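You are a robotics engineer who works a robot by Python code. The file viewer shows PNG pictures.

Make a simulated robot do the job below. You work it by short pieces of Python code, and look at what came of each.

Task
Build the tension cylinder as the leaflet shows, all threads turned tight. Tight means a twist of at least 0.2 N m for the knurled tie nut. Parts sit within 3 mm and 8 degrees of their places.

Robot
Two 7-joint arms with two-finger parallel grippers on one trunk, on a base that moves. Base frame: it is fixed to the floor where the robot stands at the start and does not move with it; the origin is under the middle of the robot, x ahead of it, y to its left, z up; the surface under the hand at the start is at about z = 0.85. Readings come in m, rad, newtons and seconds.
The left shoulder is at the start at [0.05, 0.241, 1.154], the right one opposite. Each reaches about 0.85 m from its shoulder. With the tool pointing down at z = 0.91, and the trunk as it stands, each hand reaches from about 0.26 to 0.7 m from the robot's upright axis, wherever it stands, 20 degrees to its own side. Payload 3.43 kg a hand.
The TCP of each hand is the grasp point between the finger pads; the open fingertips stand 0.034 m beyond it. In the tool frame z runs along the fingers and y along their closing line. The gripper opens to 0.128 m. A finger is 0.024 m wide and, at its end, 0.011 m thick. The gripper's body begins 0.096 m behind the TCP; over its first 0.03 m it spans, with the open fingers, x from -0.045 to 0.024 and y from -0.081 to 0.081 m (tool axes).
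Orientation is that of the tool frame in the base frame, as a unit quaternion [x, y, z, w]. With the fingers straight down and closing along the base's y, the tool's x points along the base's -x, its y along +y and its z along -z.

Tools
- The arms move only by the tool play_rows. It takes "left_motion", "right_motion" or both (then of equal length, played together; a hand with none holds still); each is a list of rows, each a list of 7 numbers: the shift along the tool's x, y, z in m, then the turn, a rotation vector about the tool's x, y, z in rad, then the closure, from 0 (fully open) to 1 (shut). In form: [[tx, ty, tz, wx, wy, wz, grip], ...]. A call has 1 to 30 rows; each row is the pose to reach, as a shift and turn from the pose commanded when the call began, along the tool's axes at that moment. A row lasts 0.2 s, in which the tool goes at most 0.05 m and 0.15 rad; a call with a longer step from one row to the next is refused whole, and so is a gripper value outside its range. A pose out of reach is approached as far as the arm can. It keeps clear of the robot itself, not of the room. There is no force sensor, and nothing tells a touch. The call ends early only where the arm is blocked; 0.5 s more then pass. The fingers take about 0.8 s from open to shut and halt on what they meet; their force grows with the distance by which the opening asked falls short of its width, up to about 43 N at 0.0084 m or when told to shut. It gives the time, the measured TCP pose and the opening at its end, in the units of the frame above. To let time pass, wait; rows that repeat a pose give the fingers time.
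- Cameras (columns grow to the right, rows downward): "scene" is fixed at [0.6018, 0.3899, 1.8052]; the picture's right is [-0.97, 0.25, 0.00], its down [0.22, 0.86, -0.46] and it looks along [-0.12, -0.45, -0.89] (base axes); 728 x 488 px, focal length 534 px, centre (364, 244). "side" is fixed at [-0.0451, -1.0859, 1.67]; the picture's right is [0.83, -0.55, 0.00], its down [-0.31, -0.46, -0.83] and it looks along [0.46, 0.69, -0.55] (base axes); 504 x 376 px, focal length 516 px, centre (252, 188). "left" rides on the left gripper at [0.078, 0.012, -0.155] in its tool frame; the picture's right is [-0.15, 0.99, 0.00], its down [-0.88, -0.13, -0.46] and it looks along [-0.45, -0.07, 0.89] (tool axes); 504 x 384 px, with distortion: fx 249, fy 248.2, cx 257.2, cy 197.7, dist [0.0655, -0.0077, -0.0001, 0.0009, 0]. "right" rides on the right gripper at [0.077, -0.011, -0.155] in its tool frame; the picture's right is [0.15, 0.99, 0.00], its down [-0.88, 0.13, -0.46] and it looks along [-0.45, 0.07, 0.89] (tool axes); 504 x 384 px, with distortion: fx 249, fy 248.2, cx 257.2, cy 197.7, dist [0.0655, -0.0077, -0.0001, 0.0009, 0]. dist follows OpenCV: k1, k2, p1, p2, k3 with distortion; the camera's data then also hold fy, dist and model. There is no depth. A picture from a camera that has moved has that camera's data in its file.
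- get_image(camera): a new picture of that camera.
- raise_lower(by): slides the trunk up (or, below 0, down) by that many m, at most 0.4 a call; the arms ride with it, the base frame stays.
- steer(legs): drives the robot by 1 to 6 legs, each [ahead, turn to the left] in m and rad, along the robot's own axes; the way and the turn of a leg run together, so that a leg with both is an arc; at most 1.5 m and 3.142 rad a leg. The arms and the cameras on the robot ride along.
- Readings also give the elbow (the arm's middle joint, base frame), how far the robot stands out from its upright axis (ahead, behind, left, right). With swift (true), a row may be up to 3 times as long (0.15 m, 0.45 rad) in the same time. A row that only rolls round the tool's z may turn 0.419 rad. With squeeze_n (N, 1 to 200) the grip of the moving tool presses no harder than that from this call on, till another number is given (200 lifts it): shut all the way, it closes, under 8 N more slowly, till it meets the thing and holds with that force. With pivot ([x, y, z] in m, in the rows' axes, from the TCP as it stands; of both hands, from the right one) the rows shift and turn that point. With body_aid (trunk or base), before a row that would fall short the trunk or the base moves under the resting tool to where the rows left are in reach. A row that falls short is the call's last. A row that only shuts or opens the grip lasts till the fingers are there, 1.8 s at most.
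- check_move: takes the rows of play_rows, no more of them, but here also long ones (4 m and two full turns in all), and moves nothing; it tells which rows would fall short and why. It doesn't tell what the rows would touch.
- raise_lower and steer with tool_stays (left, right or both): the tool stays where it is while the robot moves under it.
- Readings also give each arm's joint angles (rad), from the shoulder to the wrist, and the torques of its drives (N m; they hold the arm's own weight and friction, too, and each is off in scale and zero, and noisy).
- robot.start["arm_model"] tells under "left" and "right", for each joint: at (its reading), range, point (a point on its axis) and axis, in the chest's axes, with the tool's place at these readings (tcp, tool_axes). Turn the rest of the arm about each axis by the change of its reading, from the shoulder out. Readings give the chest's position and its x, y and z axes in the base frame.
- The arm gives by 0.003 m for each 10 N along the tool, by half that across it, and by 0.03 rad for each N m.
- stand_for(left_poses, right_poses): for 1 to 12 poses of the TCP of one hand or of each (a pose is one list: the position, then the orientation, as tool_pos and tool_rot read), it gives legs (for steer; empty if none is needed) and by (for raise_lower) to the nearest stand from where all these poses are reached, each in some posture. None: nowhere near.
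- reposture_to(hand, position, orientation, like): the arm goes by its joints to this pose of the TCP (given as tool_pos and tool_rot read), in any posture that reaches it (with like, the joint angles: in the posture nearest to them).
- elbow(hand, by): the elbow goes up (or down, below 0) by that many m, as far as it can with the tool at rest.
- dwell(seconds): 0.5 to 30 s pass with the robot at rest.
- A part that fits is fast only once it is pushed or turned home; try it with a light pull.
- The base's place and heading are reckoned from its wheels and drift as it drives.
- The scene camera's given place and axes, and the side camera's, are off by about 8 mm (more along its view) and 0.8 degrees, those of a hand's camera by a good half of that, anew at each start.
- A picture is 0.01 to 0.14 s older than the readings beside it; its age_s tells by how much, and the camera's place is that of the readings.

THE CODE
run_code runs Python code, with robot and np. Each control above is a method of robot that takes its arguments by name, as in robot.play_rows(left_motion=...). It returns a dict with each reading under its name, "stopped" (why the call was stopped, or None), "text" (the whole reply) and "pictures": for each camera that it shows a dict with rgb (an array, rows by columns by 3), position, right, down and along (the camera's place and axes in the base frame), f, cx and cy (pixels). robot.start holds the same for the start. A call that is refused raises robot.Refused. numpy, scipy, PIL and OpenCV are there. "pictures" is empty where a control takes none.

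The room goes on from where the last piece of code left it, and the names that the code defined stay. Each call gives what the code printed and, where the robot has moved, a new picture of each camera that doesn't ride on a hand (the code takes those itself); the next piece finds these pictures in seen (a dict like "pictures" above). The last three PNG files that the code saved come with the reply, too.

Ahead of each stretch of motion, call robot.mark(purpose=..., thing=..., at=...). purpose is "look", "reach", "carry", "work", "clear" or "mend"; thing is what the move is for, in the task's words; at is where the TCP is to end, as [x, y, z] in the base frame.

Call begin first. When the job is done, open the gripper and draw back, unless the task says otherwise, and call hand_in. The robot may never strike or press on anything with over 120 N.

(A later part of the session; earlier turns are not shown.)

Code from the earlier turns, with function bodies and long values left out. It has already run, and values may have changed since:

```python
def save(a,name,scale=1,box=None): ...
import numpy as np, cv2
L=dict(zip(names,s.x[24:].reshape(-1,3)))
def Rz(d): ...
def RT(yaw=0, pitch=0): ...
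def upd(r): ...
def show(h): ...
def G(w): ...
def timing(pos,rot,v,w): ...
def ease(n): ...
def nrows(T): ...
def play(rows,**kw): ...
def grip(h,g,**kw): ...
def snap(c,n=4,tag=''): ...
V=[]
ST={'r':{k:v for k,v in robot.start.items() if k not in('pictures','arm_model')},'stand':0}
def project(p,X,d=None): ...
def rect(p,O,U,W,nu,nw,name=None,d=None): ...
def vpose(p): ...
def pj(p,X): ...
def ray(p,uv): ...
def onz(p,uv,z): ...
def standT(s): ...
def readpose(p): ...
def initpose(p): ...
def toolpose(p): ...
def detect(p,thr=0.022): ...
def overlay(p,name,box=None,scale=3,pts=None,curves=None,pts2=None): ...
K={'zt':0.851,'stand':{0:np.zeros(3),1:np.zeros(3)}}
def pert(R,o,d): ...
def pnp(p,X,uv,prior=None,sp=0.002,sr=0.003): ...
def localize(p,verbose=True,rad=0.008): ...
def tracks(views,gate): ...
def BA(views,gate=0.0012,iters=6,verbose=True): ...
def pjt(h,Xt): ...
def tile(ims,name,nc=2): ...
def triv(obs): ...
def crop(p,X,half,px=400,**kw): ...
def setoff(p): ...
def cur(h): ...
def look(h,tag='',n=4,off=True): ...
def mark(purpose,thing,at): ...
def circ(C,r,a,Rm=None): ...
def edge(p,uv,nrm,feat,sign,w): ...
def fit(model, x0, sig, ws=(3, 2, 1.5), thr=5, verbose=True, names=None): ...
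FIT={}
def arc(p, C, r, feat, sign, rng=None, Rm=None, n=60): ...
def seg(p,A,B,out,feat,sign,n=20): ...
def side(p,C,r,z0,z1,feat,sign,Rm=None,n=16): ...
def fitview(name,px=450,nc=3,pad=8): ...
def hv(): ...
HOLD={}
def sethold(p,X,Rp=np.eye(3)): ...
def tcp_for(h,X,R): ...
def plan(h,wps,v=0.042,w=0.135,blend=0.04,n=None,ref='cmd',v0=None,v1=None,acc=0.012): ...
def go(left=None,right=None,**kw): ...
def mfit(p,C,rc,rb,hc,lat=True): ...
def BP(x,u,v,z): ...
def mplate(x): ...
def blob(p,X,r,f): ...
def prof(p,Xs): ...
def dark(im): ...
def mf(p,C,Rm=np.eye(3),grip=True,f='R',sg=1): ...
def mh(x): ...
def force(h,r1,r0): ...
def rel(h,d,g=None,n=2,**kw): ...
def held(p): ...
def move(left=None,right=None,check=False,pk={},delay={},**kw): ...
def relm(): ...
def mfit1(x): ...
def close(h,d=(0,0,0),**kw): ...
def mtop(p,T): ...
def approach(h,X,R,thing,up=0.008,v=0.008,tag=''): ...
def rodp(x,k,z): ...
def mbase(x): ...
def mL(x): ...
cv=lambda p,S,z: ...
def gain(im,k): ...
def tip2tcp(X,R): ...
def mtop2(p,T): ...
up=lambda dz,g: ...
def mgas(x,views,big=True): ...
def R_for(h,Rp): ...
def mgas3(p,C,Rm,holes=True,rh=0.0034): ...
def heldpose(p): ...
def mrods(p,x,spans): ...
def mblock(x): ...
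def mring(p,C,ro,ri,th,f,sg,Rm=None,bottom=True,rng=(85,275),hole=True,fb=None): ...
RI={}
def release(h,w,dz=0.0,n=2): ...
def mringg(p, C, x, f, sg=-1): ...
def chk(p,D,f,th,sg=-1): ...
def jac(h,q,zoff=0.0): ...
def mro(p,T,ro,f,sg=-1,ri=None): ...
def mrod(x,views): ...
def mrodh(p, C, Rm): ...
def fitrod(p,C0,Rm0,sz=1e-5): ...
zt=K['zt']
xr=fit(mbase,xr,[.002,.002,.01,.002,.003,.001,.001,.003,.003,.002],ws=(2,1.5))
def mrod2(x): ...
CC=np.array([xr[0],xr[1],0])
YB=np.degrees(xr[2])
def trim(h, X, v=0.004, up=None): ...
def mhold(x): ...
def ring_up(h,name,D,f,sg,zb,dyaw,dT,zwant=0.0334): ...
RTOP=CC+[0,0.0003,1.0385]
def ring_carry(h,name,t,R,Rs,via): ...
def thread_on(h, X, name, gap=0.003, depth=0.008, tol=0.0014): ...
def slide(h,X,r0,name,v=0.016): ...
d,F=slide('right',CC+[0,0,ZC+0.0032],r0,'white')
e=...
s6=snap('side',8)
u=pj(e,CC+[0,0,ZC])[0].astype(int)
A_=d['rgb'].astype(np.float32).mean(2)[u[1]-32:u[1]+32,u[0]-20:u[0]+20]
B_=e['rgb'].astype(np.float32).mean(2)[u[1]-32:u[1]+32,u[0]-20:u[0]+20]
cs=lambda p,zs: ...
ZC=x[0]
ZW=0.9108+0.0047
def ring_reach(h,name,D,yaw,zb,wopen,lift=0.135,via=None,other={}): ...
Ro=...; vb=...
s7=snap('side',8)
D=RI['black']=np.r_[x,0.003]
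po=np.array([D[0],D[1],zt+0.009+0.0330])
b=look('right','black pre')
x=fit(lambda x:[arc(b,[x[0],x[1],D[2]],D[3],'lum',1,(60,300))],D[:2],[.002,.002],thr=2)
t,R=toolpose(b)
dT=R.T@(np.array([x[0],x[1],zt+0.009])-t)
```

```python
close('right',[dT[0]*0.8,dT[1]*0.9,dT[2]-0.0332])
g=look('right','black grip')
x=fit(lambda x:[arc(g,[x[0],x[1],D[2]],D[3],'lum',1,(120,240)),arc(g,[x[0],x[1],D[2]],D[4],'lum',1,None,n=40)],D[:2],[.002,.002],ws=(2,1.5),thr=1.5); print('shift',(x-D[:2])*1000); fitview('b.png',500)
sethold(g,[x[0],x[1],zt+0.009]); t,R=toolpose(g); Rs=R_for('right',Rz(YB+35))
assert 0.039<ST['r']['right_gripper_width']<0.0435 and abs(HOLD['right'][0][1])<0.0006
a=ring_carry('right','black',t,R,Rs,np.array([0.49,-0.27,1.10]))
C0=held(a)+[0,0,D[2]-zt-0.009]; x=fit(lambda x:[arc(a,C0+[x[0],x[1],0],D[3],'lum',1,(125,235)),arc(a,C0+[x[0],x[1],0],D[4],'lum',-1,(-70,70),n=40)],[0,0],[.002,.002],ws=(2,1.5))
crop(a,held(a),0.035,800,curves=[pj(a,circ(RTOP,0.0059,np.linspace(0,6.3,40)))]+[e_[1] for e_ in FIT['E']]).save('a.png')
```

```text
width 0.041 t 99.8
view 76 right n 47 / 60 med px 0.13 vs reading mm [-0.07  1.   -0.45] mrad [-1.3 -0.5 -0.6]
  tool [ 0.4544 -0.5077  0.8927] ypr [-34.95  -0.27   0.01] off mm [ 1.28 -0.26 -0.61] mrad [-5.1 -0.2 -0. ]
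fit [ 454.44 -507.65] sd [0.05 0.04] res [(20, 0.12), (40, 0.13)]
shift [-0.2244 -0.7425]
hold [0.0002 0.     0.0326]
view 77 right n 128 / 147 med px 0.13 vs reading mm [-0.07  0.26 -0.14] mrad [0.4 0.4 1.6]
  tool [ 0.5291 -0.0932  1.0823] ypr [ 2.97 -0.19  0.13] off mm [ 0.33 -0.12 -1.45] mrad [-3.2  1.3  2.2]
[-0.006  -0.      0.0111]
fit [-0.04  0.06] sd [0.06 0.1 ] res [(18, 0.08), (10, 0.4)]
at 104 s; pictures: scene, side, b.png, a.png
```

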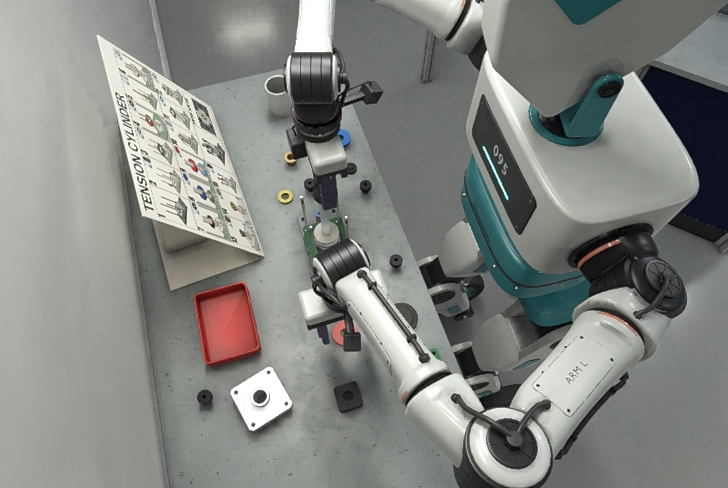

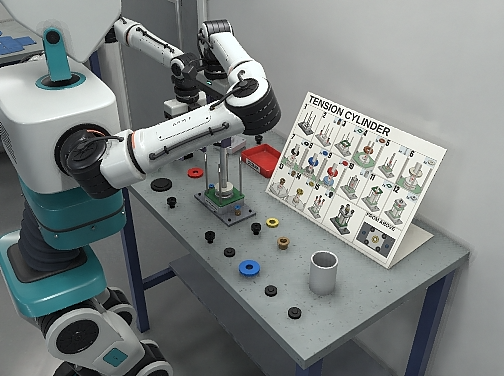

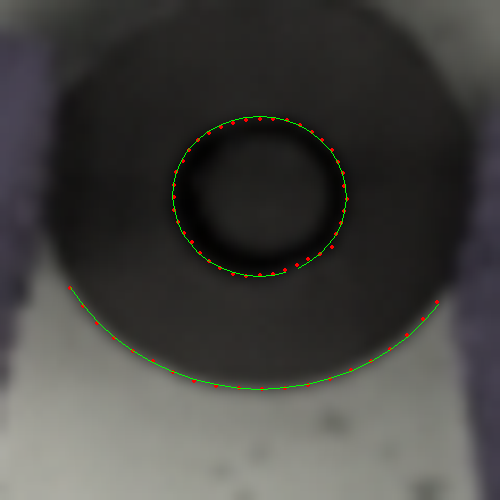

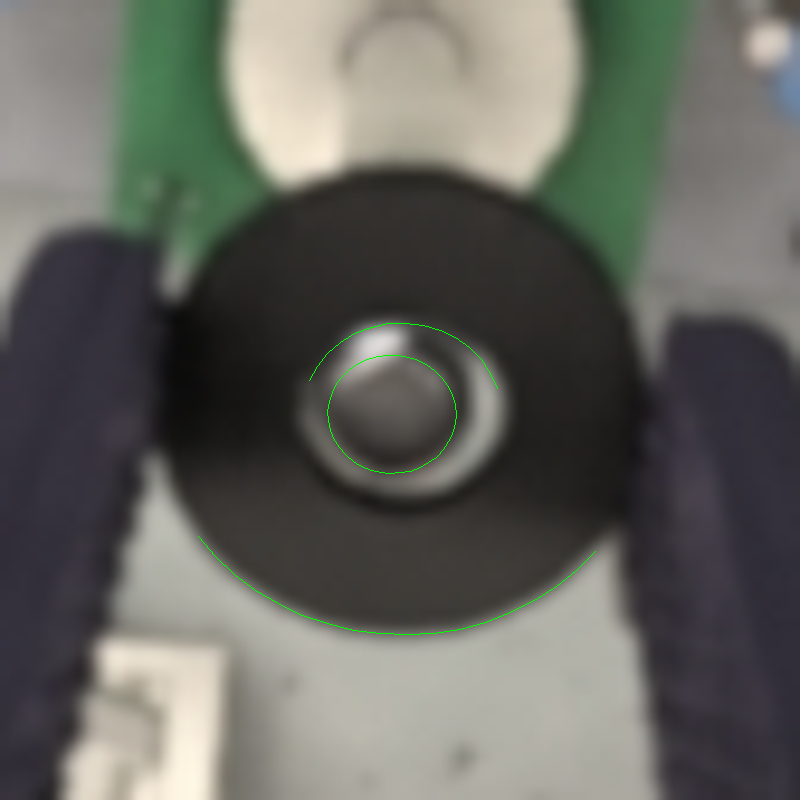

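```python
mark('carry','black ring',tcp_for('right',CC+[0,0,ZW],Rs))
ok,b,c,r0=thread_on('right',RTOP,'black')
if ok:
    d,F=slide('right',CC+[0,0,ZW+0.0008],r0,'black'); print('tips z',toolpose(d)[0][2]-0.0343)
    if abs(held(d)[2]-ZW-0.0012)<0.002:
        mark('clear','black ring',cur('right')[0]+[0,0,0.14]); release('right',0.062,0.0006 if F[2]>2 else 0); e=look('right','black released')
        for p in (d,e): fit(lambda x:[arc(p,CC+[x[0],x[1],ZW+0.0033],0.02125,'lum',1,rg) for rg in ((-55,55),(120,150),(210,240))],[0,0],[.002,.002],ws=(2,1.5))
        tile([crop(p,CC+[0,0,ZW],0.04,700,curves=[pj(p,circ(CC+[0,0,ZW+0.0033],0.02125,np.linspace(0,6.3,60)))]) for p in (d,e)],'a.png')
```

```text
view 78 right n 137 / 156 med px 0.12 vs reading mm [-0.36 -0.33 -0.58] mrad [ 0.4 -0.9 -1.1]
  tool [ 0.5361 -0.0932  1.0743] ypr [ 2.93 -0.18  0.22] off mm [ 1.37 -0.18 -1.29] mrad [-1.6  1.5  1.4]
near err [ 1.04 -0.01  3.16]
view 79 right n 133 / 151 med px 0.13 vs reading mm [ 0.2  -0.39 -0.28] mrad [-0.1 -0.5 -0.7]
on err [-0.91 -0.32  0.38] F [-0.   0.6  0. ]
  tool [ 0.5341 -0.0935  1.0635] ypr [ 2.92 -0.24  0.19] off mm [ 0.12 -0.48 -0.92] mrad [-2.1  0.5  1.3]
view 80 right n 98 / 108 med px 0.12 vs reading mm [-0.11  0.63 -0.33] mrad [-0.1 -0.  -0.1]
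down err [-0.01  0.18  0.3 ] F [ 0.8 -0.2  0.9]
tips z 0.9149407151029884
open 0.0623
view 81 right n 100 / 109 med px 0.10 vs reading mm [-0.17  0.72 -0.42] mrad [-0.1 -0.4 -0. ]
  tool [ 0.5349 -0.0933  0.9492] ypr [ 2.95 -0.27  0.23] off mm [ 0.03 -0.28 -0.65] mrad [-1.4  0.1  1.8]
fit [-0.49  0.09] sd [0.06 0.09] res [(18, 0.1), (6, 0.69), (6, 0.69)]
fit [-0.6   0.18] sd [0.06 0.09] res [(17, 0.09), (6, 0.71), (6, 0.58)]
at 108 s; pictures: scene, side, a.png
```

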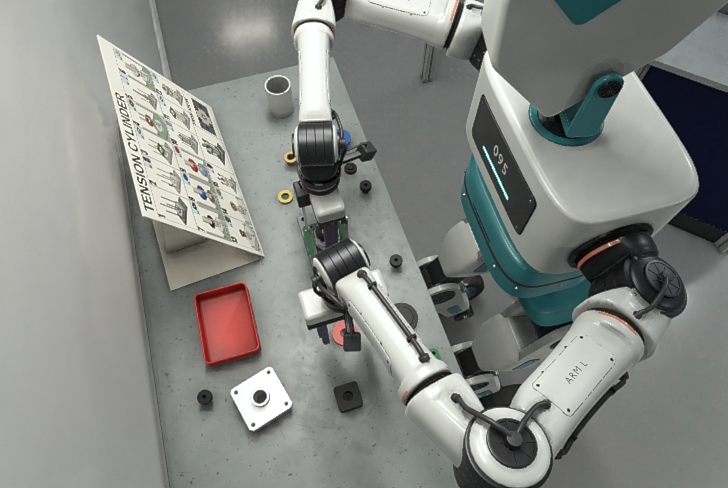

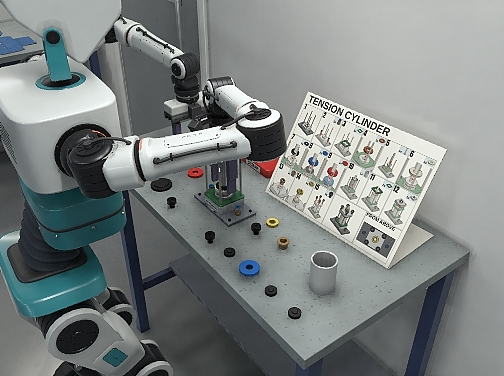

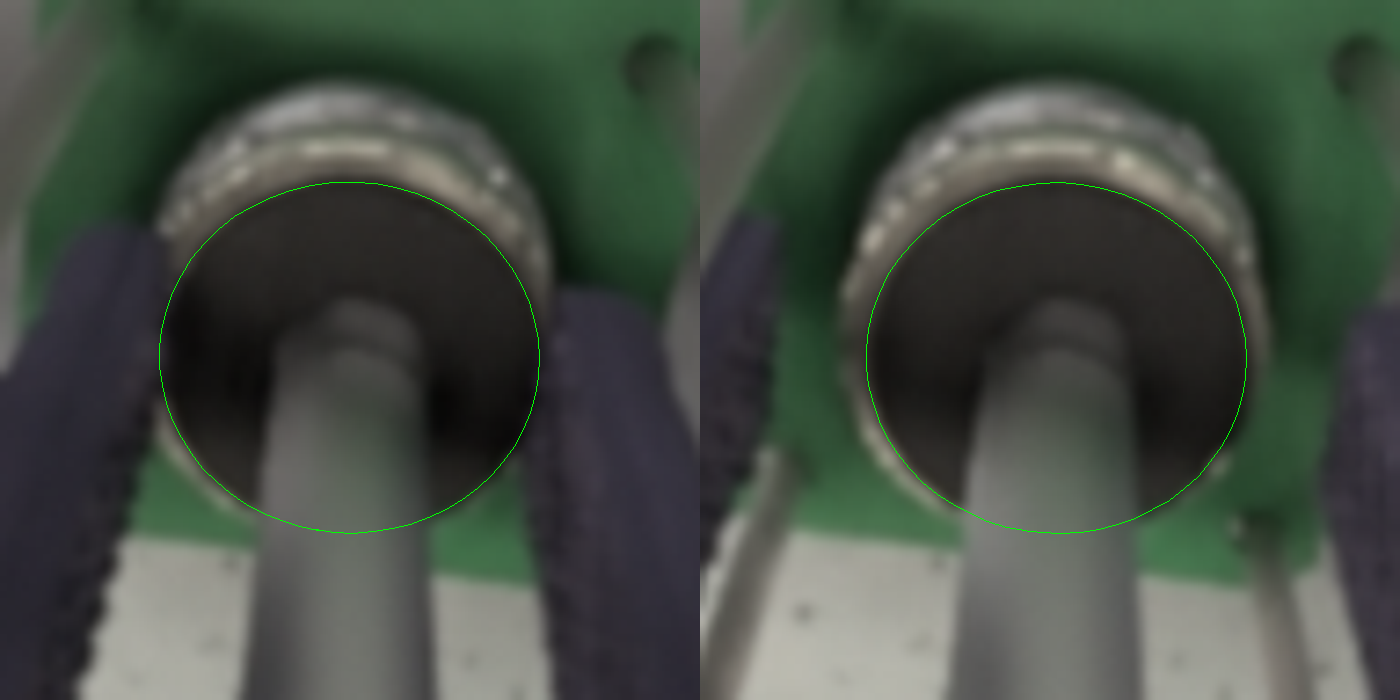

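```python
D=RI['blue']; vb,po,Ro=ring_reach('right','blue',D,-20,zt+0.009,0.066,lift=0.13,via=np.array([0.48,-0.25,1.06]))
x=fit(lambda x:sum([mring(V[i],np.array(x[:3]),x[3],x[4],x[5],'blue',-1) for i in (36,45,73,75,vb['id'],66,1,0)],[]),D,[.002,.002,.002,.002,.001,.002],ws=(2,1.5)); D=RI['blue']=x; print((x[2]-zt)*1000)
x=fit(lambda x:mring(vb,np.array([x[0],x[1],D[2]]),D[3],D[4],D[5],'blue',-1),D[:2],[.002,.002]); assert np.linalg.norm(x-D[:2])<0.001
po=np.array([D[0],D[1],zt+0.009+0.0338])
go(right=[(po,Ro)],v=0.01)
b=look('right','blue pre'); x=fit(lambda x:mring(b,np.array([x[0],x[1],D[2]]),D[3],D[4],D[5],'blue',-1),D[:2],[.002,.002]); t,R=toolpose(b); dT=R.T@(np.array([x[0],x[1],zt+0.009])-t); print('bottom in tool',dT)
fitview('a.png',600)
```

```text
view 82 right n 67 / 79 med px 0.13 vs reading mm [0.59 1.41 0.56] mrad [-0.3 -0.  -0.2]
  tool [ 0.4477 -0.3472  0.9157] ypr [-20.07   0.14   0.19] off mm [ 0.86  0.17 -0.39] mrad [2.5 1.1 0.6]
fit [ 447.06 -347.37  866.79   23.94    8.23    4.63] sd [0.02 0.02 0.04 0.02 0.02 0.16] res [(31, 0.06), (38, 0.37), (23, 0.19), (31, 0.06), (40, 0.15), (23, 0.32), (31, 0.1), (40, 0.16), (10, 0.57), (12, 0.14), (40, 0.24), (6, 0.67)]
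15.711235558303782
fit [ 446.95 -347.33] sd [0.04 0.04] res [(31, 0.13), (38, 0.3), (23, 0.19)]
view 83 right n 50 / 59 med px 0.13 vs reading mm [ 0.61  0.88 -1.07] mrad [-1.  -0.4  1.3]
  tool [ 0.4469 -0.349   0.8931] ypr [-20.05   0.12  -0.32] off mm [ 0.73 -1.51 -1.18] mrad [-2.   5.  -0.2]
fit [ 446.84 -347.48] sd [0.04 0.04] res [(31, 0.15), (38, 0.32), (23, 0.33)]
bottom in tool [0.0006 0.0016 0.033 ]
at 113 s; pictures: scene, side, a.png
```

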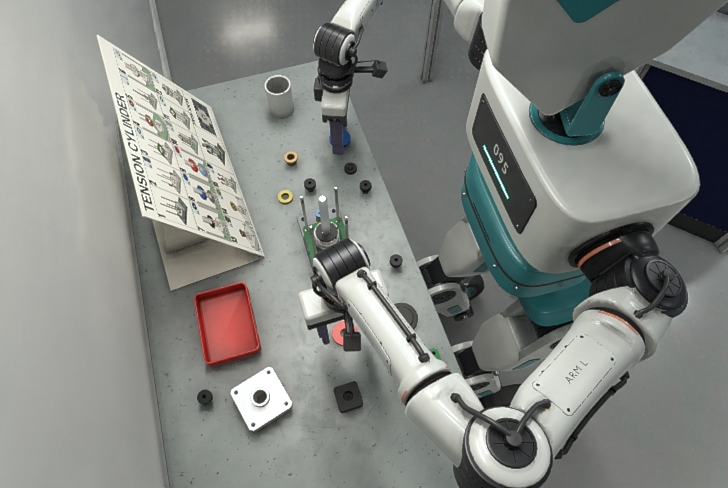

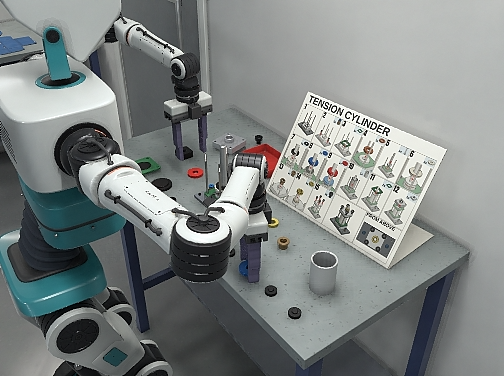

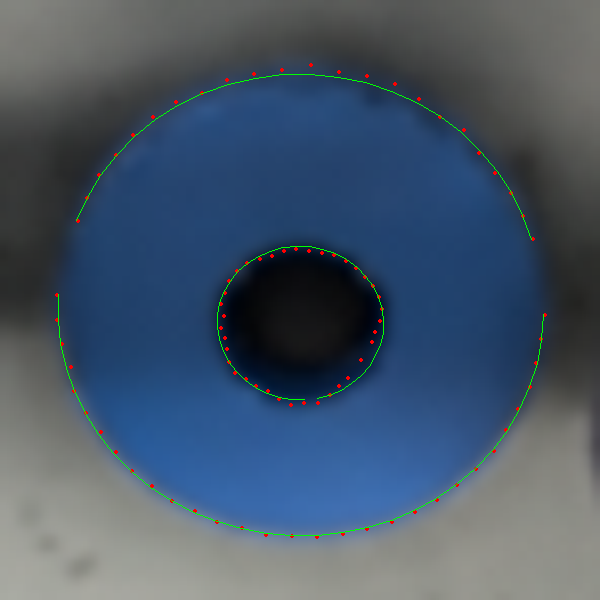

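```python
g,t,R,Rs=ring_up('right','blue',D,'blue',-1,zt+0.009,YB+20,dT*[1,0.8,1],zwant=0.0336)
a=ring_carry('right','blue',t,R,Rs,np.array([0.485,-0.25,1.10]))
TB=D[2]-zt-0.009; C0=held(a)+[0,0,TB]; x=fit(lambda x:mringg(a,C0+[x[0],x[1],0],D,'blue'),[0,0],[.002,.002]); assert np.linalg.norm(x)<0.0008
ZK=0.9186
mark('carry','blue ring',tcp_for('right',CC+[0,0,ZK],Rs))
ok,b,c,r0=thread_on('right',RTOP,'blue')
if ok:
    d,F=slide('right',CC+[0,0,ZK-0.0015],r0,'blue'); print('bottom z',held(d)[2])
    crop(d,CC+[0,0,ZK],0.04,700,curves=[pj(d,circ(CC+[0,0,ZK+TB],D[3],np.linspace(0,6.3,60)))]).save('a.png')
```

```text
width 0.0468 t 114.2
view 84 right n 54 / 61 med px 0.11 vs reading mm [ 0.43  1.14 -0.55] mrad [-1.5 -1.6  0.5]
  tool [ 0.4472 -0.3476  0.8944] ypr [-20.12   0.04  -0.3 ] off mm [ 1.07 -1.33 -0.5 ] mrad [-2.1  3.5 -1.4]
fit [ 446.76 -347.72] sd [0.05 0.06] res [(19, 0.12), (20, 0.26), (19, 0.45)]
shift [-0.3  -0.36]
hold [ 0.0004 -0.0001  0.0343]
view 85 right n 131 / 152 med px 0.13 vs reading mm [-0.01  0.55  0.3 ] mrad [ 1.  -1.1  0.2]
  tool [ 0.5292 -0.0908  1.0837] ypr [ 2.75 -0.26 -0.09] off mm [-0.12  0.83 -1.56] mrad [ 1.8 -1.5 -0.2]
[-0.006   0.0021  0.0109]
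fit [-0.15 -0.03] sd [0.05 0.06] res [(18, 0.2), (40, 0.35), (18, 0.4)]
view 86 right n 128 / 151 med px 0.12 vs reading mm [-0.28  0.28 -0.34] mrad [ 0.7  0.8 -0.4]
  tool [ 0.5357 -0.0937  1.0771] ypr [ 2.79 -0.18 -0.01] off mm [ 0.4  -0.06 -0.2 ] mrad [ 3.1 -0.1  0.6]
near err [ 0.47 -0.84  4.35]
view 87 right n 127 / 142 med px 0.12 vs reading mm [-0.31  0.22  0.01] mrad [ 0.6 -0.4 -0. ]
on err [-0.5  -0.72 -0.71] F [ 0.4  0.  -0.1]
  tool [ 0.5347 -0.0936  1.0641] ypr [ 2.76 -0.24 -0.04] off mm [-0.27 -0.51 -0.91] mrad [ 2.6 -1.2 -0. ]
view 88 right n 107 / 111 med px 0.10 vs reading mm [-0.57  0.1   0.34] mrad [ 0.6 -0.9  1. ]
down err [ 0.73 -0.22  4.23] F [ 0.5 -1.5  8.7]
bottom z 0.9213321041996065
at 122 s; pictures: scene, side, a.png
```

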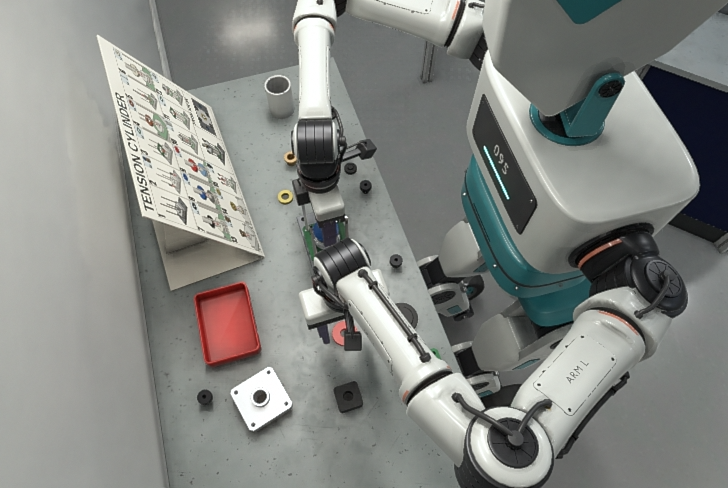

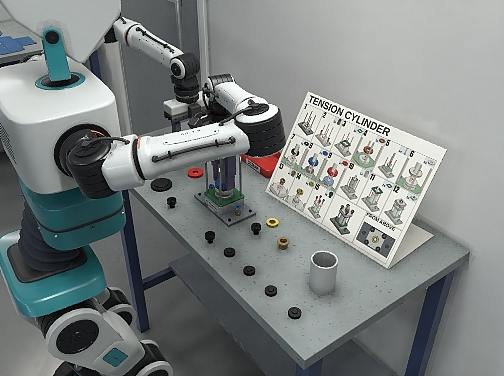

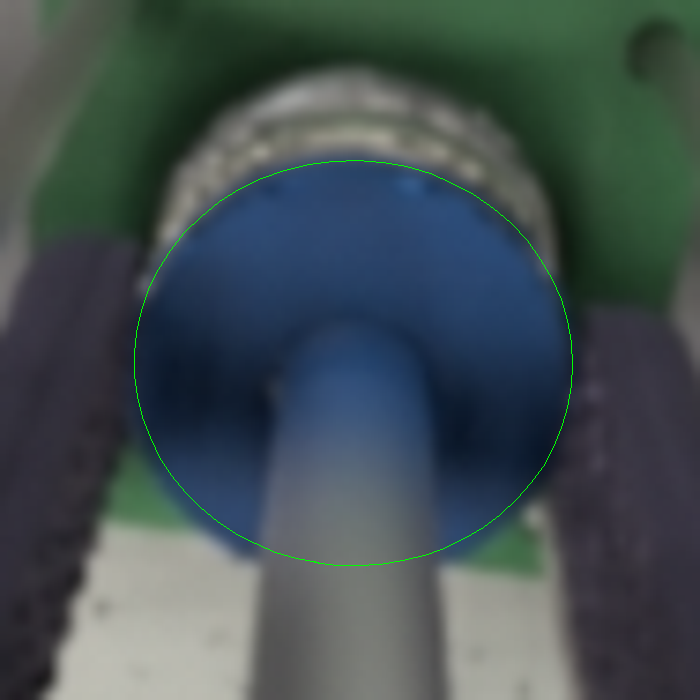

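```python
ZBL=held(d)[2]+TB; print(ZBL)
mark('clear','blue ring',cur('right')[0]+[0,0,0.13]); release('right',0.064,0.0035)
e=look('right','blue released')
D=RI['red']; x=fit(lambda x:sum([mring(V[i],np.array(x[:3]),x[3],x[4],x[5],'red',-1) for i in (19,35,20,21,63,47,66,1,0)],[]),[*D[:5],0.006],[.002,.002,.002,.002,.001,.002],ws=(2,1.5)); D=RI['red']=x; print((x[2]-zt)*1000)
p0,R0=cur('right'); Tb=L['tube']
WR=[(p0+[0,0,0.125],R0,None,0.03),([0.53,-0.28,1.07],RT(-15),G(0.08)),([Tb[0],Tb[1],1.02],RT(-30)),([Tb[0],Tb[1],0.985],RT(-30),None,0.02)]
Ro=RT(-87); po=np.array([D[0],D[1],zt+0.0362])
WL=[(po+[0,0,0.03],Ro),(po,Ro,None,0.01)]
mark('reach','red ring',po); go(left=WL,right=WR,blend=0.03,delay={'left':6})
vt=look('right','tube hover'); b=look('left','red pre')
x=fit(lambda x:mring(b,np.array([x[0],x[1],D[2]]),D[3],D[4],D[5],'red',-1),D[:2],[.002,.002]); t,R=toolpose(b); dT=R.T@(np.array([x[0],x[1],zt])-t); print('bottom in tool',dT)
save(vt['rgb'],'r.png',2); save(b['rgb'],'l.png',2)
```

```text
0.9280433397579103
open 0.064
view 89 right n 103 / 109 med px 0.11 vs reading mm [-0.47 -0.07 -1.19] mrad [ 0.1 -0.5 -1.3]
  tool [ 0.5358 -0.094   0.9544] ypr [ 2.76 -0.17 -0.34] off mm [ 0.3 -1.3 -1.4] mrad [-2.6 -0.1  0.1]
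fit [547.48  92.66 859.48  23.57   8.24   1.81] sd [0.01 0.02 0.04 0.02 0.02 0.15] res [(31, 0.07), (40, 0.09), (23, 0.17), (31, 0.09), (40, 0.21), (9, 0.25), (22, 0.06), (40, 0.11), (23, 0.11), (14, 0.15), (40, 0.12), (23, 0.11)]
8.4046189662369
view 90 right n 82 / 96 med px 0.13 vs reading mm [-0.21  1.11 -1.09] mrad [-1.6 -0.1 -1.2]
  tool [ 0.5543 -0.4737  0.9863] ypr [-30.02   0.12  -0.03] off mm [ 0.11  0.56 -0.13] mrad [-2.   2.  -0.3]
view 91 left n 54 / 64 med px 0.15 vs reading mm [ 0.06 -0.43 -0.23] mrad [0.6 0.6 1.5]
  tool [0.547  0.092  0.8892] ypr [-86.73  -0.16  -0.09] off mm [ 1.14 -0.36  1.39] mrad [-1.4  4.   0.1]
fit [547.4   92.74] sd [0.04 0.04] res [(31, 0.09), (38, 0.26), (23, 0.2)]
bottom in tool [0.0009 0.0006 0.0381]
at 127 s; pictures: scene, side, r.png, l.png
```

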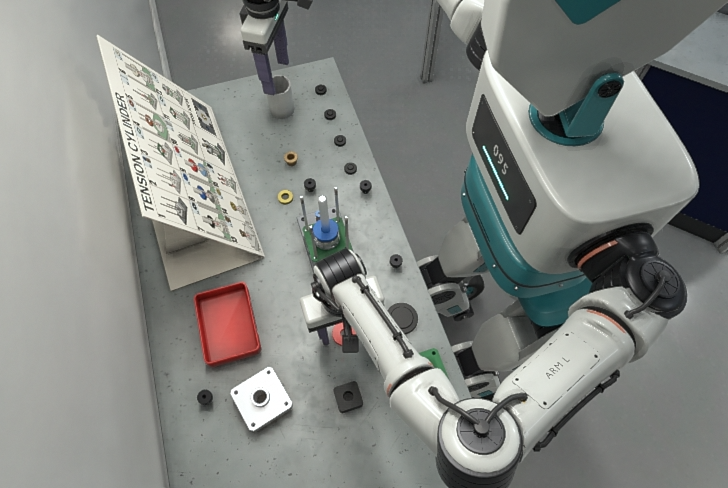

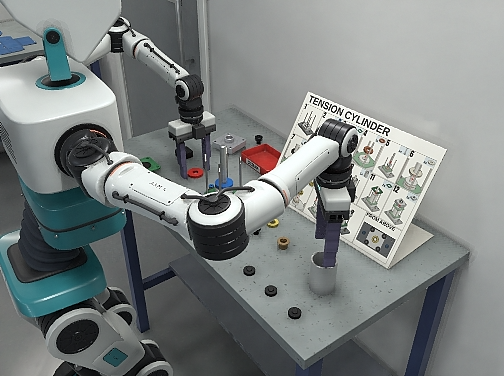

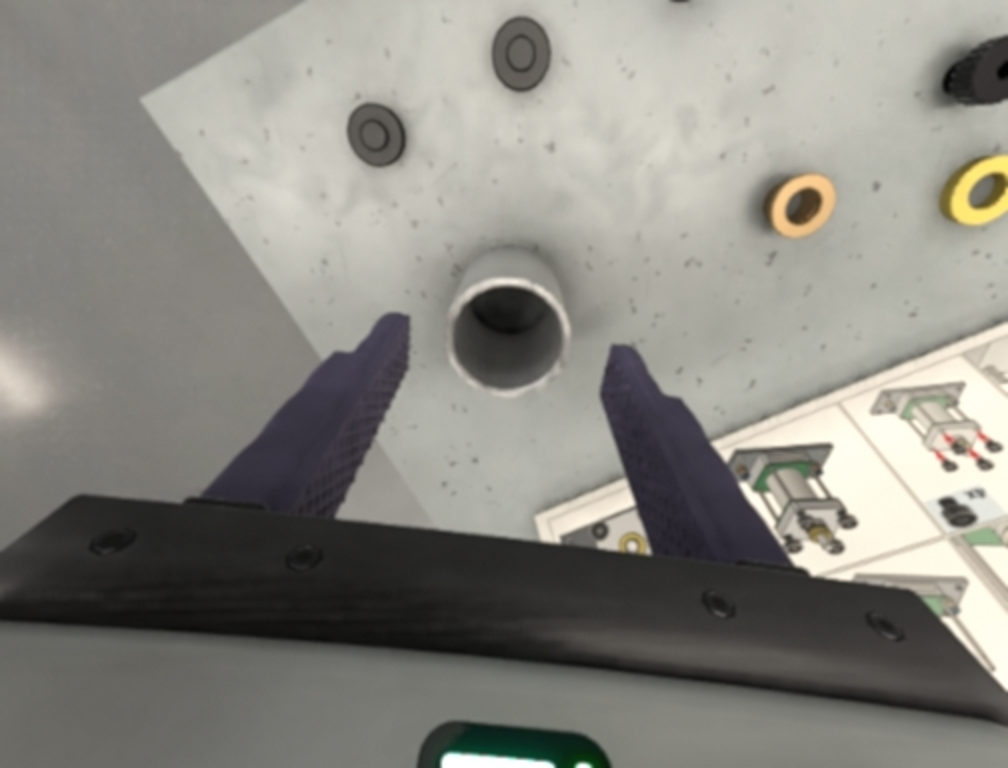

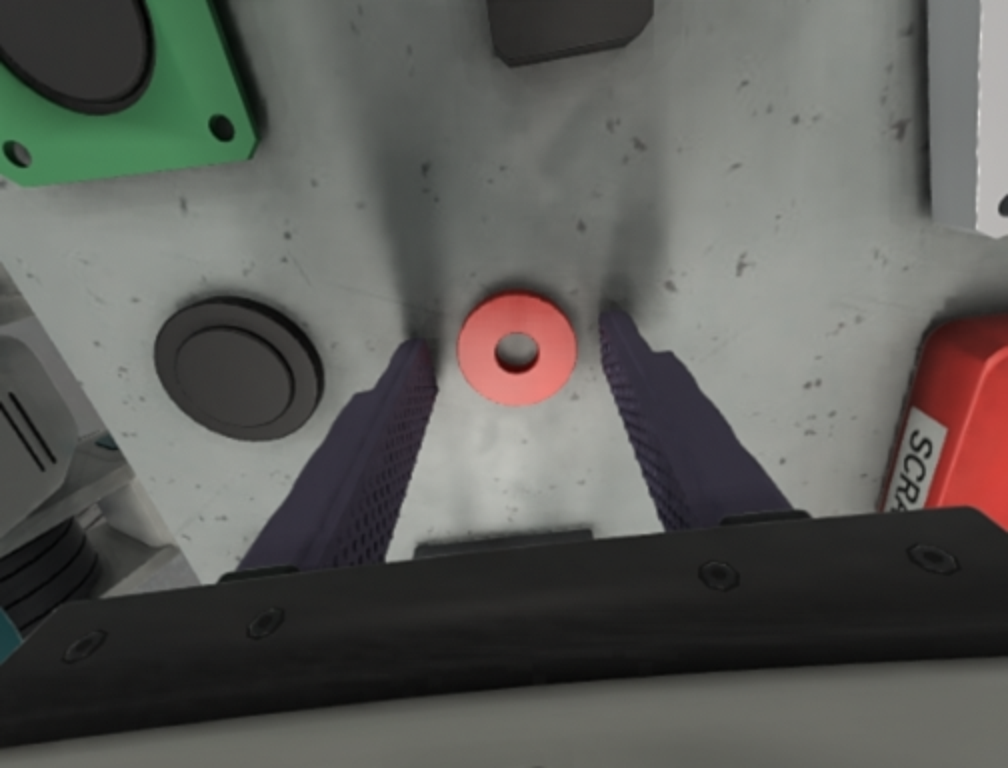

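```python
g,t,R,Rs=ring_up('left','red',D,'red',-1,zt,-0.4,dT,zwant=0.0362)
a=ring_carry('left','red',t,R,Rs,np.array([0.54,0.03,1.09]))
TRd=D[2]-zt; C0=held(a)+[0,0,TRd]; x=fit(lambda x:mringg(a,C0+[x[0],x[1],0],D,'red'),[0,0],[.002,.002]); assert np.linalg.norm(x)<0.0009
im0=crop(a,held(a),0.035,700,curves=[pj(a,circ(RTOP,0.0059,np.linspace(0,6.3,40)))])
mark('carry','red ring',tcp_for('left',CC+[0,0,ZBL],Rs))
ok,b,c,r0=thread_on('left',RTOP,'red',depth=0.01)
if ok:
    d,F=slide('left',CC+[0,0,ZBL-0.002],r0,'red'); print('bottom z',held(d)[2],ZBL)
    tile([im0,crop(d,CC+[0,0,ZBL],0.04,700,curves=[pj(d,circ(CC+[0,0,ZBL+TRd],D[3],np.linspace(0,6.3,60)))])],'a.png')
```

```text
width 0.0453 t 127.8
view 92 left n 61 / 68 med px 0.12 vs reading mm [-0.04  0.74  0.67] mrad [0.8 0.3 1.6]
  tool [0.547  0.0929 0.8865] ypr [-86.74  -0.13  -0.12] off mm [ 0.72 -0.13  0.64] mrad [-0.9  4.6 -0.1]
fit [546.72  92.64] sd [0.05 0.04] res [(19, 0.09), (20, 0.2), (19, 0.23)]
shift [-0.76 -0.02]
hold [-0.0002 -0.0002  0.0355]
view 93 left n 98 / 118 med px 0.10 vs reading mm [0.53 0.59 0.04] mrad [-0.1  0.9  0.8]
  tool [ 0.5374 -0.0873  1.0854] ypr [-87.24  -0.19  -0.06] off mm [3.08 0.32 0.11] mrad [-1.8  3.5 -1.8]
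[0.0021 0.0054 0.0115]
fit [0.1  0.15] sd [0.05 0.04] res [(18, 0.18), (40, 0.18), (10, 0.56)]
view 94 left n 104 / 128 med px 0.11 vs reading mm [0.18 0.05 0.06] mrad [-0.5  0.6  0.7]
  tool [ 0.5344 -0.0927  1.077 ] ypr [-87.23  -0.18  -0.05] off mm [2.21 0.35 0.2 ] mrad [-1.7  3.3 -1.7]
near err [-0.86  0.04  3.09]
view 95 left n 106 / 124 med px 0.11 vs reading mm [-1.2   0.13 -0.17] mrad [-0.6  0.2  0.6]
on err [ 0.06 -0.3   0.13] F [ 0.4 -0.1  0.2]
  tool [ 0.5353 -0.093   1.0641] ypr [-87.23  -0.2   -0.02] off mm [2.51 0.05 0.33] mrad [-2.   2.7 -1.6]
view 96 left n 74 / 84 med px 0.08 vs reading mm [-0.78 -0.04  0.21] mrad [ 1.2 -0.9 -0. ]
down err [-0.51 -0.2   2.66] F [1.7 1.2 5.5]
bottom z 0.9287073634342805 0.9280433397579103
at 135 s; pictures: scene, side, a.png
```

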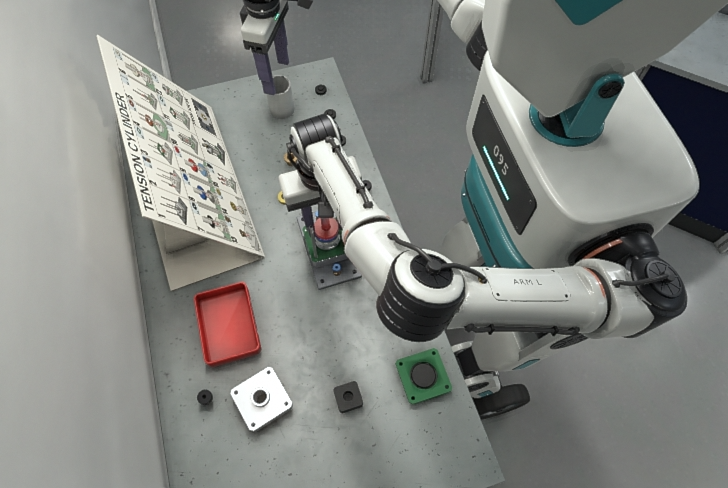

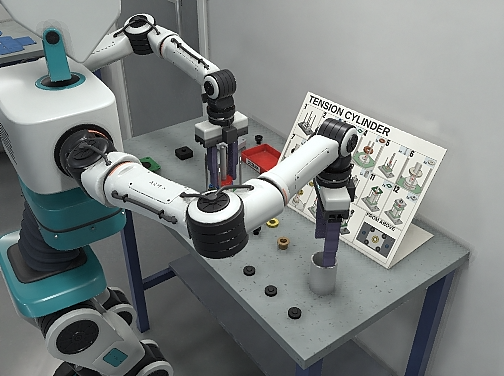

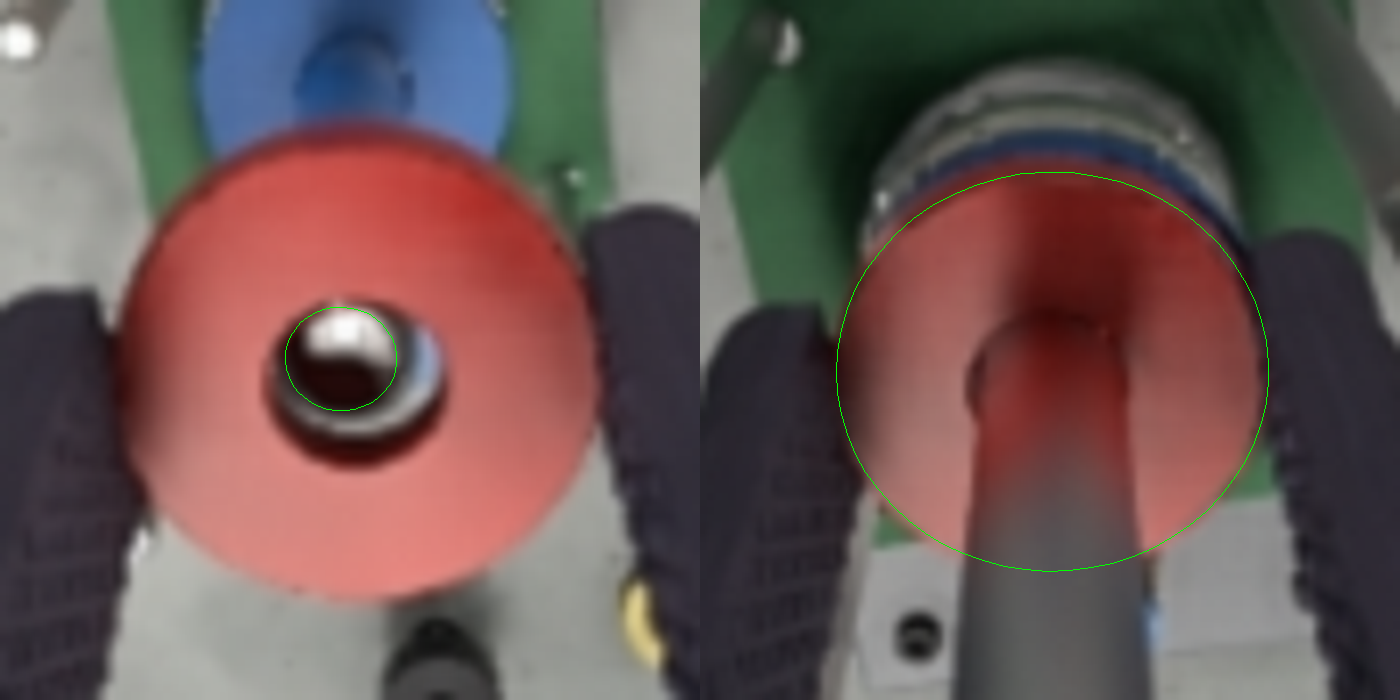

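```python
ZRD=held(d)[2]+TRd
BA(hv()); zt=K['zt']; relm(); setoff(V[95]); setoff(vt)
xr=fit(mbase,xr,[.002,.002,.01,.002,.003,.001,.001,.003,.003,.002],ws=(2,1.5)); print(CC)
def mtube(x):
    T=np.array(x[:3]); B=np.array([x[0],x[1],zt]); M=[]
    for i in (90,3,0,1):
        p=V[i]; M+=[arc(p,T,x[4],'lum',1,(-80,80)),arc(p,T,x[4],'lum',1,(110,250)),arc(p,T,x[3],'lum',-1,(100,260))]
        if i!=90: M+=side(p,B,x[3],0.015,0.06,'any',0)
    M+=[arc(V[90],T,x[3],'lum',-1,(-70,70)),arc(V[90],B,x[4],'lum',1,(130,230))]
    return M
xt=fit(mtube,[*L['tube'],0.028,0.025],[.002,.002,.003,.002,.002],ws=(3,2,1.5)); print((xt[2]-zt)*1000); fitview('a.png',600,2)
```

```text
pts 712 med err [0.11 0.1  0.1  0.09 0.09 0.09 0.09 0.08 0.1  0.08 0.09 0.11 0.11 0.08] zt 0.8508 +-0.43 {0: array([ 0.0014, -0.0003,  0.0015]), 1: array([0., 0., 0.])} fg [0.0116 0.0647 0.0325]
left [ 0.0744  0.0116 -0.1522] sd [0.14 0.12 0.42 0.24 0.29 0.31] rot [ 4.3 -1.7  1.2]
right [ 0.0781 -0.0074 -0.1578] sd [0.12 0.1  0.42 0.22 0.22 0.32] rot [3.7 2.1 2.4]
  tool [ 0.5354 -0.0931  1.0642] ypr [-87.25  -0.22  -0.02] off mm [ 2.6  -0.04  0.4 ] mrad [-2.3  2.8 -1.9]
  tool [ 0.5542 -0.4743  0.9865] ypr [-30.01   0.17  -0.01] off mm [0.01 0.01 0.08] mrad [-1.2  2.5 -0.1]
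fit [ 535.05  -93.36   48.74   32.04 1010.04    2.81    2.04  895.78   23.17    9.08] sd [0.01 0.02 0.21 0.01 0.04 0.01 0.01 0.06 0.03 0.03] res [(8, 0.11), (16, 0.09), (60, 0.11), (16, 0.26), (15, 0.36), (60, 0.05), (8, 0.47), (8, 0.51), (8, 0.16), (12, 0.54), (20, 0.06), (26, 0.16)]
[ 0.535  -0.0933  0.    ]
fit [ 555.42 -475.43  930.14   28.89   24.93] sd [0.04 0.04 0.08 0.04 0.03] res [(26, 0.29), (23, 0.28), (16, 0.21), (26, 0.1), (23, 0.43), (17, 0.4), (9, 0.82), (10, 0.34), (26, 0.06), (23, 0.18), (26, 0.22), (15, 0.22)]
79.28986568712959
at 135 s; pictures: a.png
```

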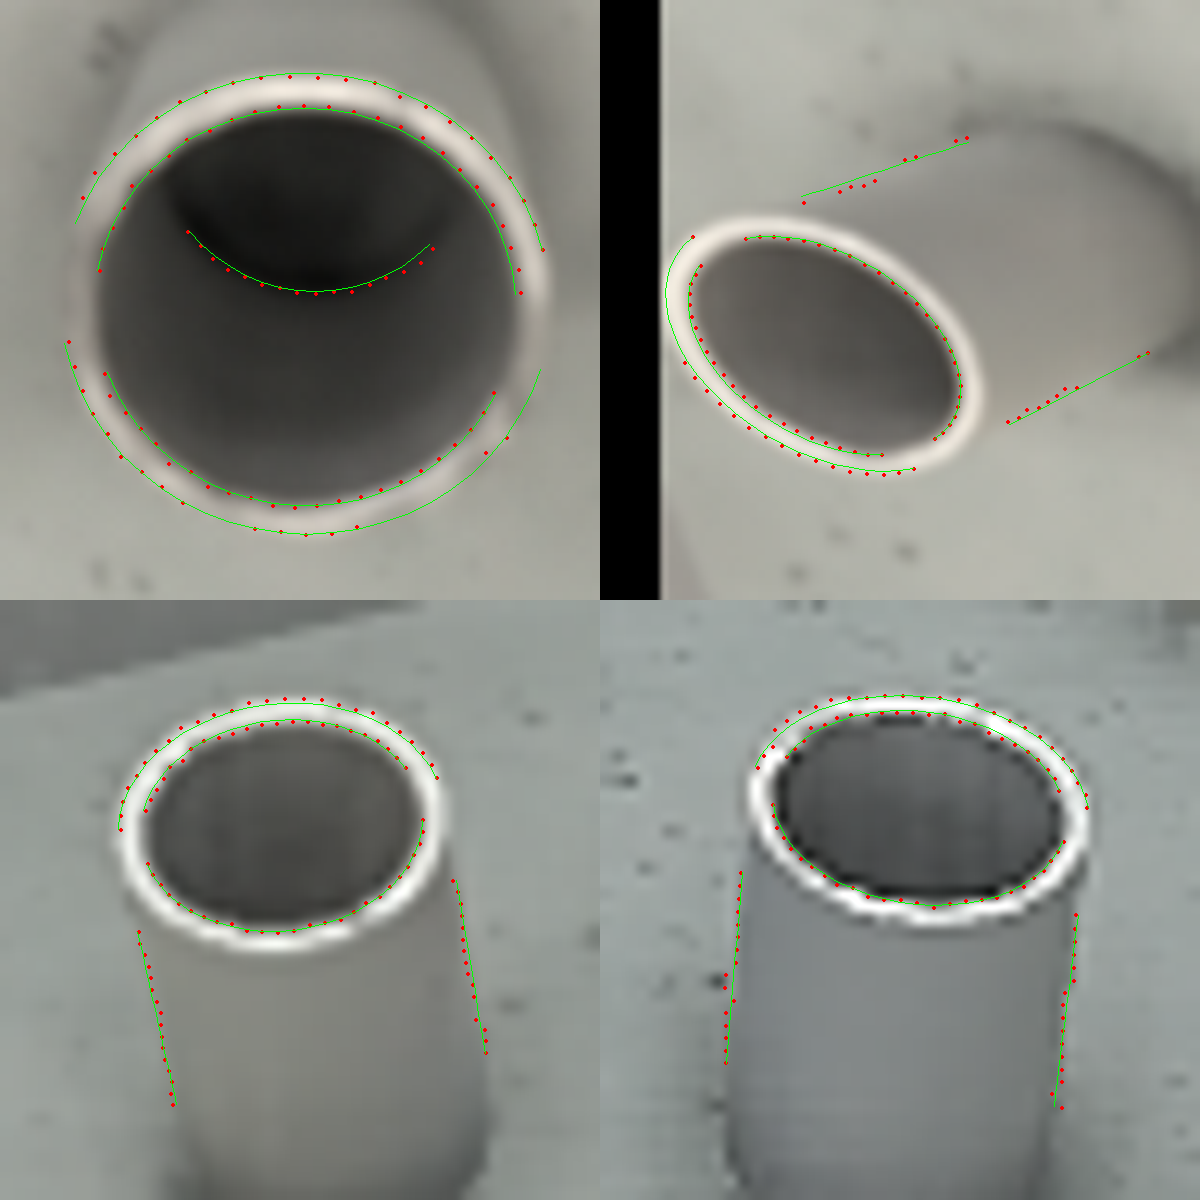

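```python
CC=np.array([xr[0],xr[1],0]); RTOP=CC+[0,0.0002,1.0383]; ZR=xr[4]
mark('clear','red ring',cur('left')[0]+[0,0,0.12]); release('left',0.063,0.0025)
e=look('left','red released')
G2=np.mean([L['g2_'+k] for k in ('nl','nr','fl','fr')],0)
p0,R0=cur('left')
WL=[(p0+[0,0,0.125],R0,None,0.03),([0.49,0.07,1.06],RT(-87),G(0.1)),([G2[0],G2[1],0.96],RT(-87)),([G2[0],G2[1],0.925],RT(-87),None,0.02)]
Ro=RT(-30); po=np.array([xt[0],xt[1],xt[2]-0.001])
mark('reach','tube',po); go(left=WL,right=[(po,Ro,None,0.015)],blend=0.03)
vg2=look('left','g2 hover'); b=look('right','tube pre'); show('left')
def mtubeh(p,T,Rm=np.eye(3),bot=True):
    B=T-Rm[:,2]*(xt[2]-zt)
    return [arc(p,T,xt[4],'lum',1,(-60,60),Rm),arc(p,T,xt[4],'lum',1,(120,240),Rm),arc(p,T,xt[3],'lum',-1,(125,235),Rm),arc(p,T,xt[3],'lum',-1,(-55,55),Rm)]
x=fit(lambda x:mtubeh(b,np.array([x[0],x[1],xt[2]])),xt[:2],[.002,.002]); t,R=toolpose(b); dT=R.T@(np.array([x[0],x[1],xt[2]])-t); print('top in tool',dT, R.T@[0,0,1])
save(b['rgb'],'r.png',2); save(vg2['rgb'],'l.png',2)
```

```text
open 0.0634
view 97 left n 70 / 80 med px 0.08 vs reading mm [-0.39  0.14  0.54] mrad [-0.  -1.5  0.4]
  tool [ 0.5341 -0.0932  0.9636] ypr [-87.24  -0.22   0.01] off mm [ 1.44 -0.18 -0.07] mrad [-2.3  2.2 -1.7]
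view 98 left n 56 / 65 med px 0.12 vs reading mm [0.28 0.06 0.37] mrad [-1.3  0.9  0.2]
  tool [0.4308 0.207  0.9265] ypr [-87.19   0.09  -0.08] off mm [1.84 0.43 1.43] mrad [-0.9  3.6 -5.1]
view 99 right n 80 / 83 med px 0.09 vs reading mm [ 0.12 -0.26 -0.66] mrad [-0.4  0.1 -1. ]
  tool [ 0.5565 -0.4766  0.9285] ypr [-30.02   0.13   0.01] off mm [ 1.12 -1.17 -0.58] mrad [ 0.   4.4 -0.4]
left t 139.5 p [0.4297 0.2075 0.9259] ypr [-87.16   0.16   0.  ] w 0.1005 q [1.892, 1.007, -1.922, 2.421, 1.627, -1.396, -0.143] tau [9.29, -1.01, 4.47, 1.45, -0.28, -0.09, 0.21]
   meas-cmd mm [0.75 0.9  0.83] mrad [ 0.5  2.2 -4.5] base [0.1319, -0.0017, -0.001] chest [0.1297, -0.0005, 1.1639]
fit [ 555.34 -475.2 ] sd [0.04 0.05] res [(20, 0.12), (20, 0.12), (18, 0.58)]
top in tool [ 0.0017  0.0006 -0.0016] [ 0.0022  0.0001 -1.    ]
at 139 s; pictures: scene, side, r.png, l.png
```

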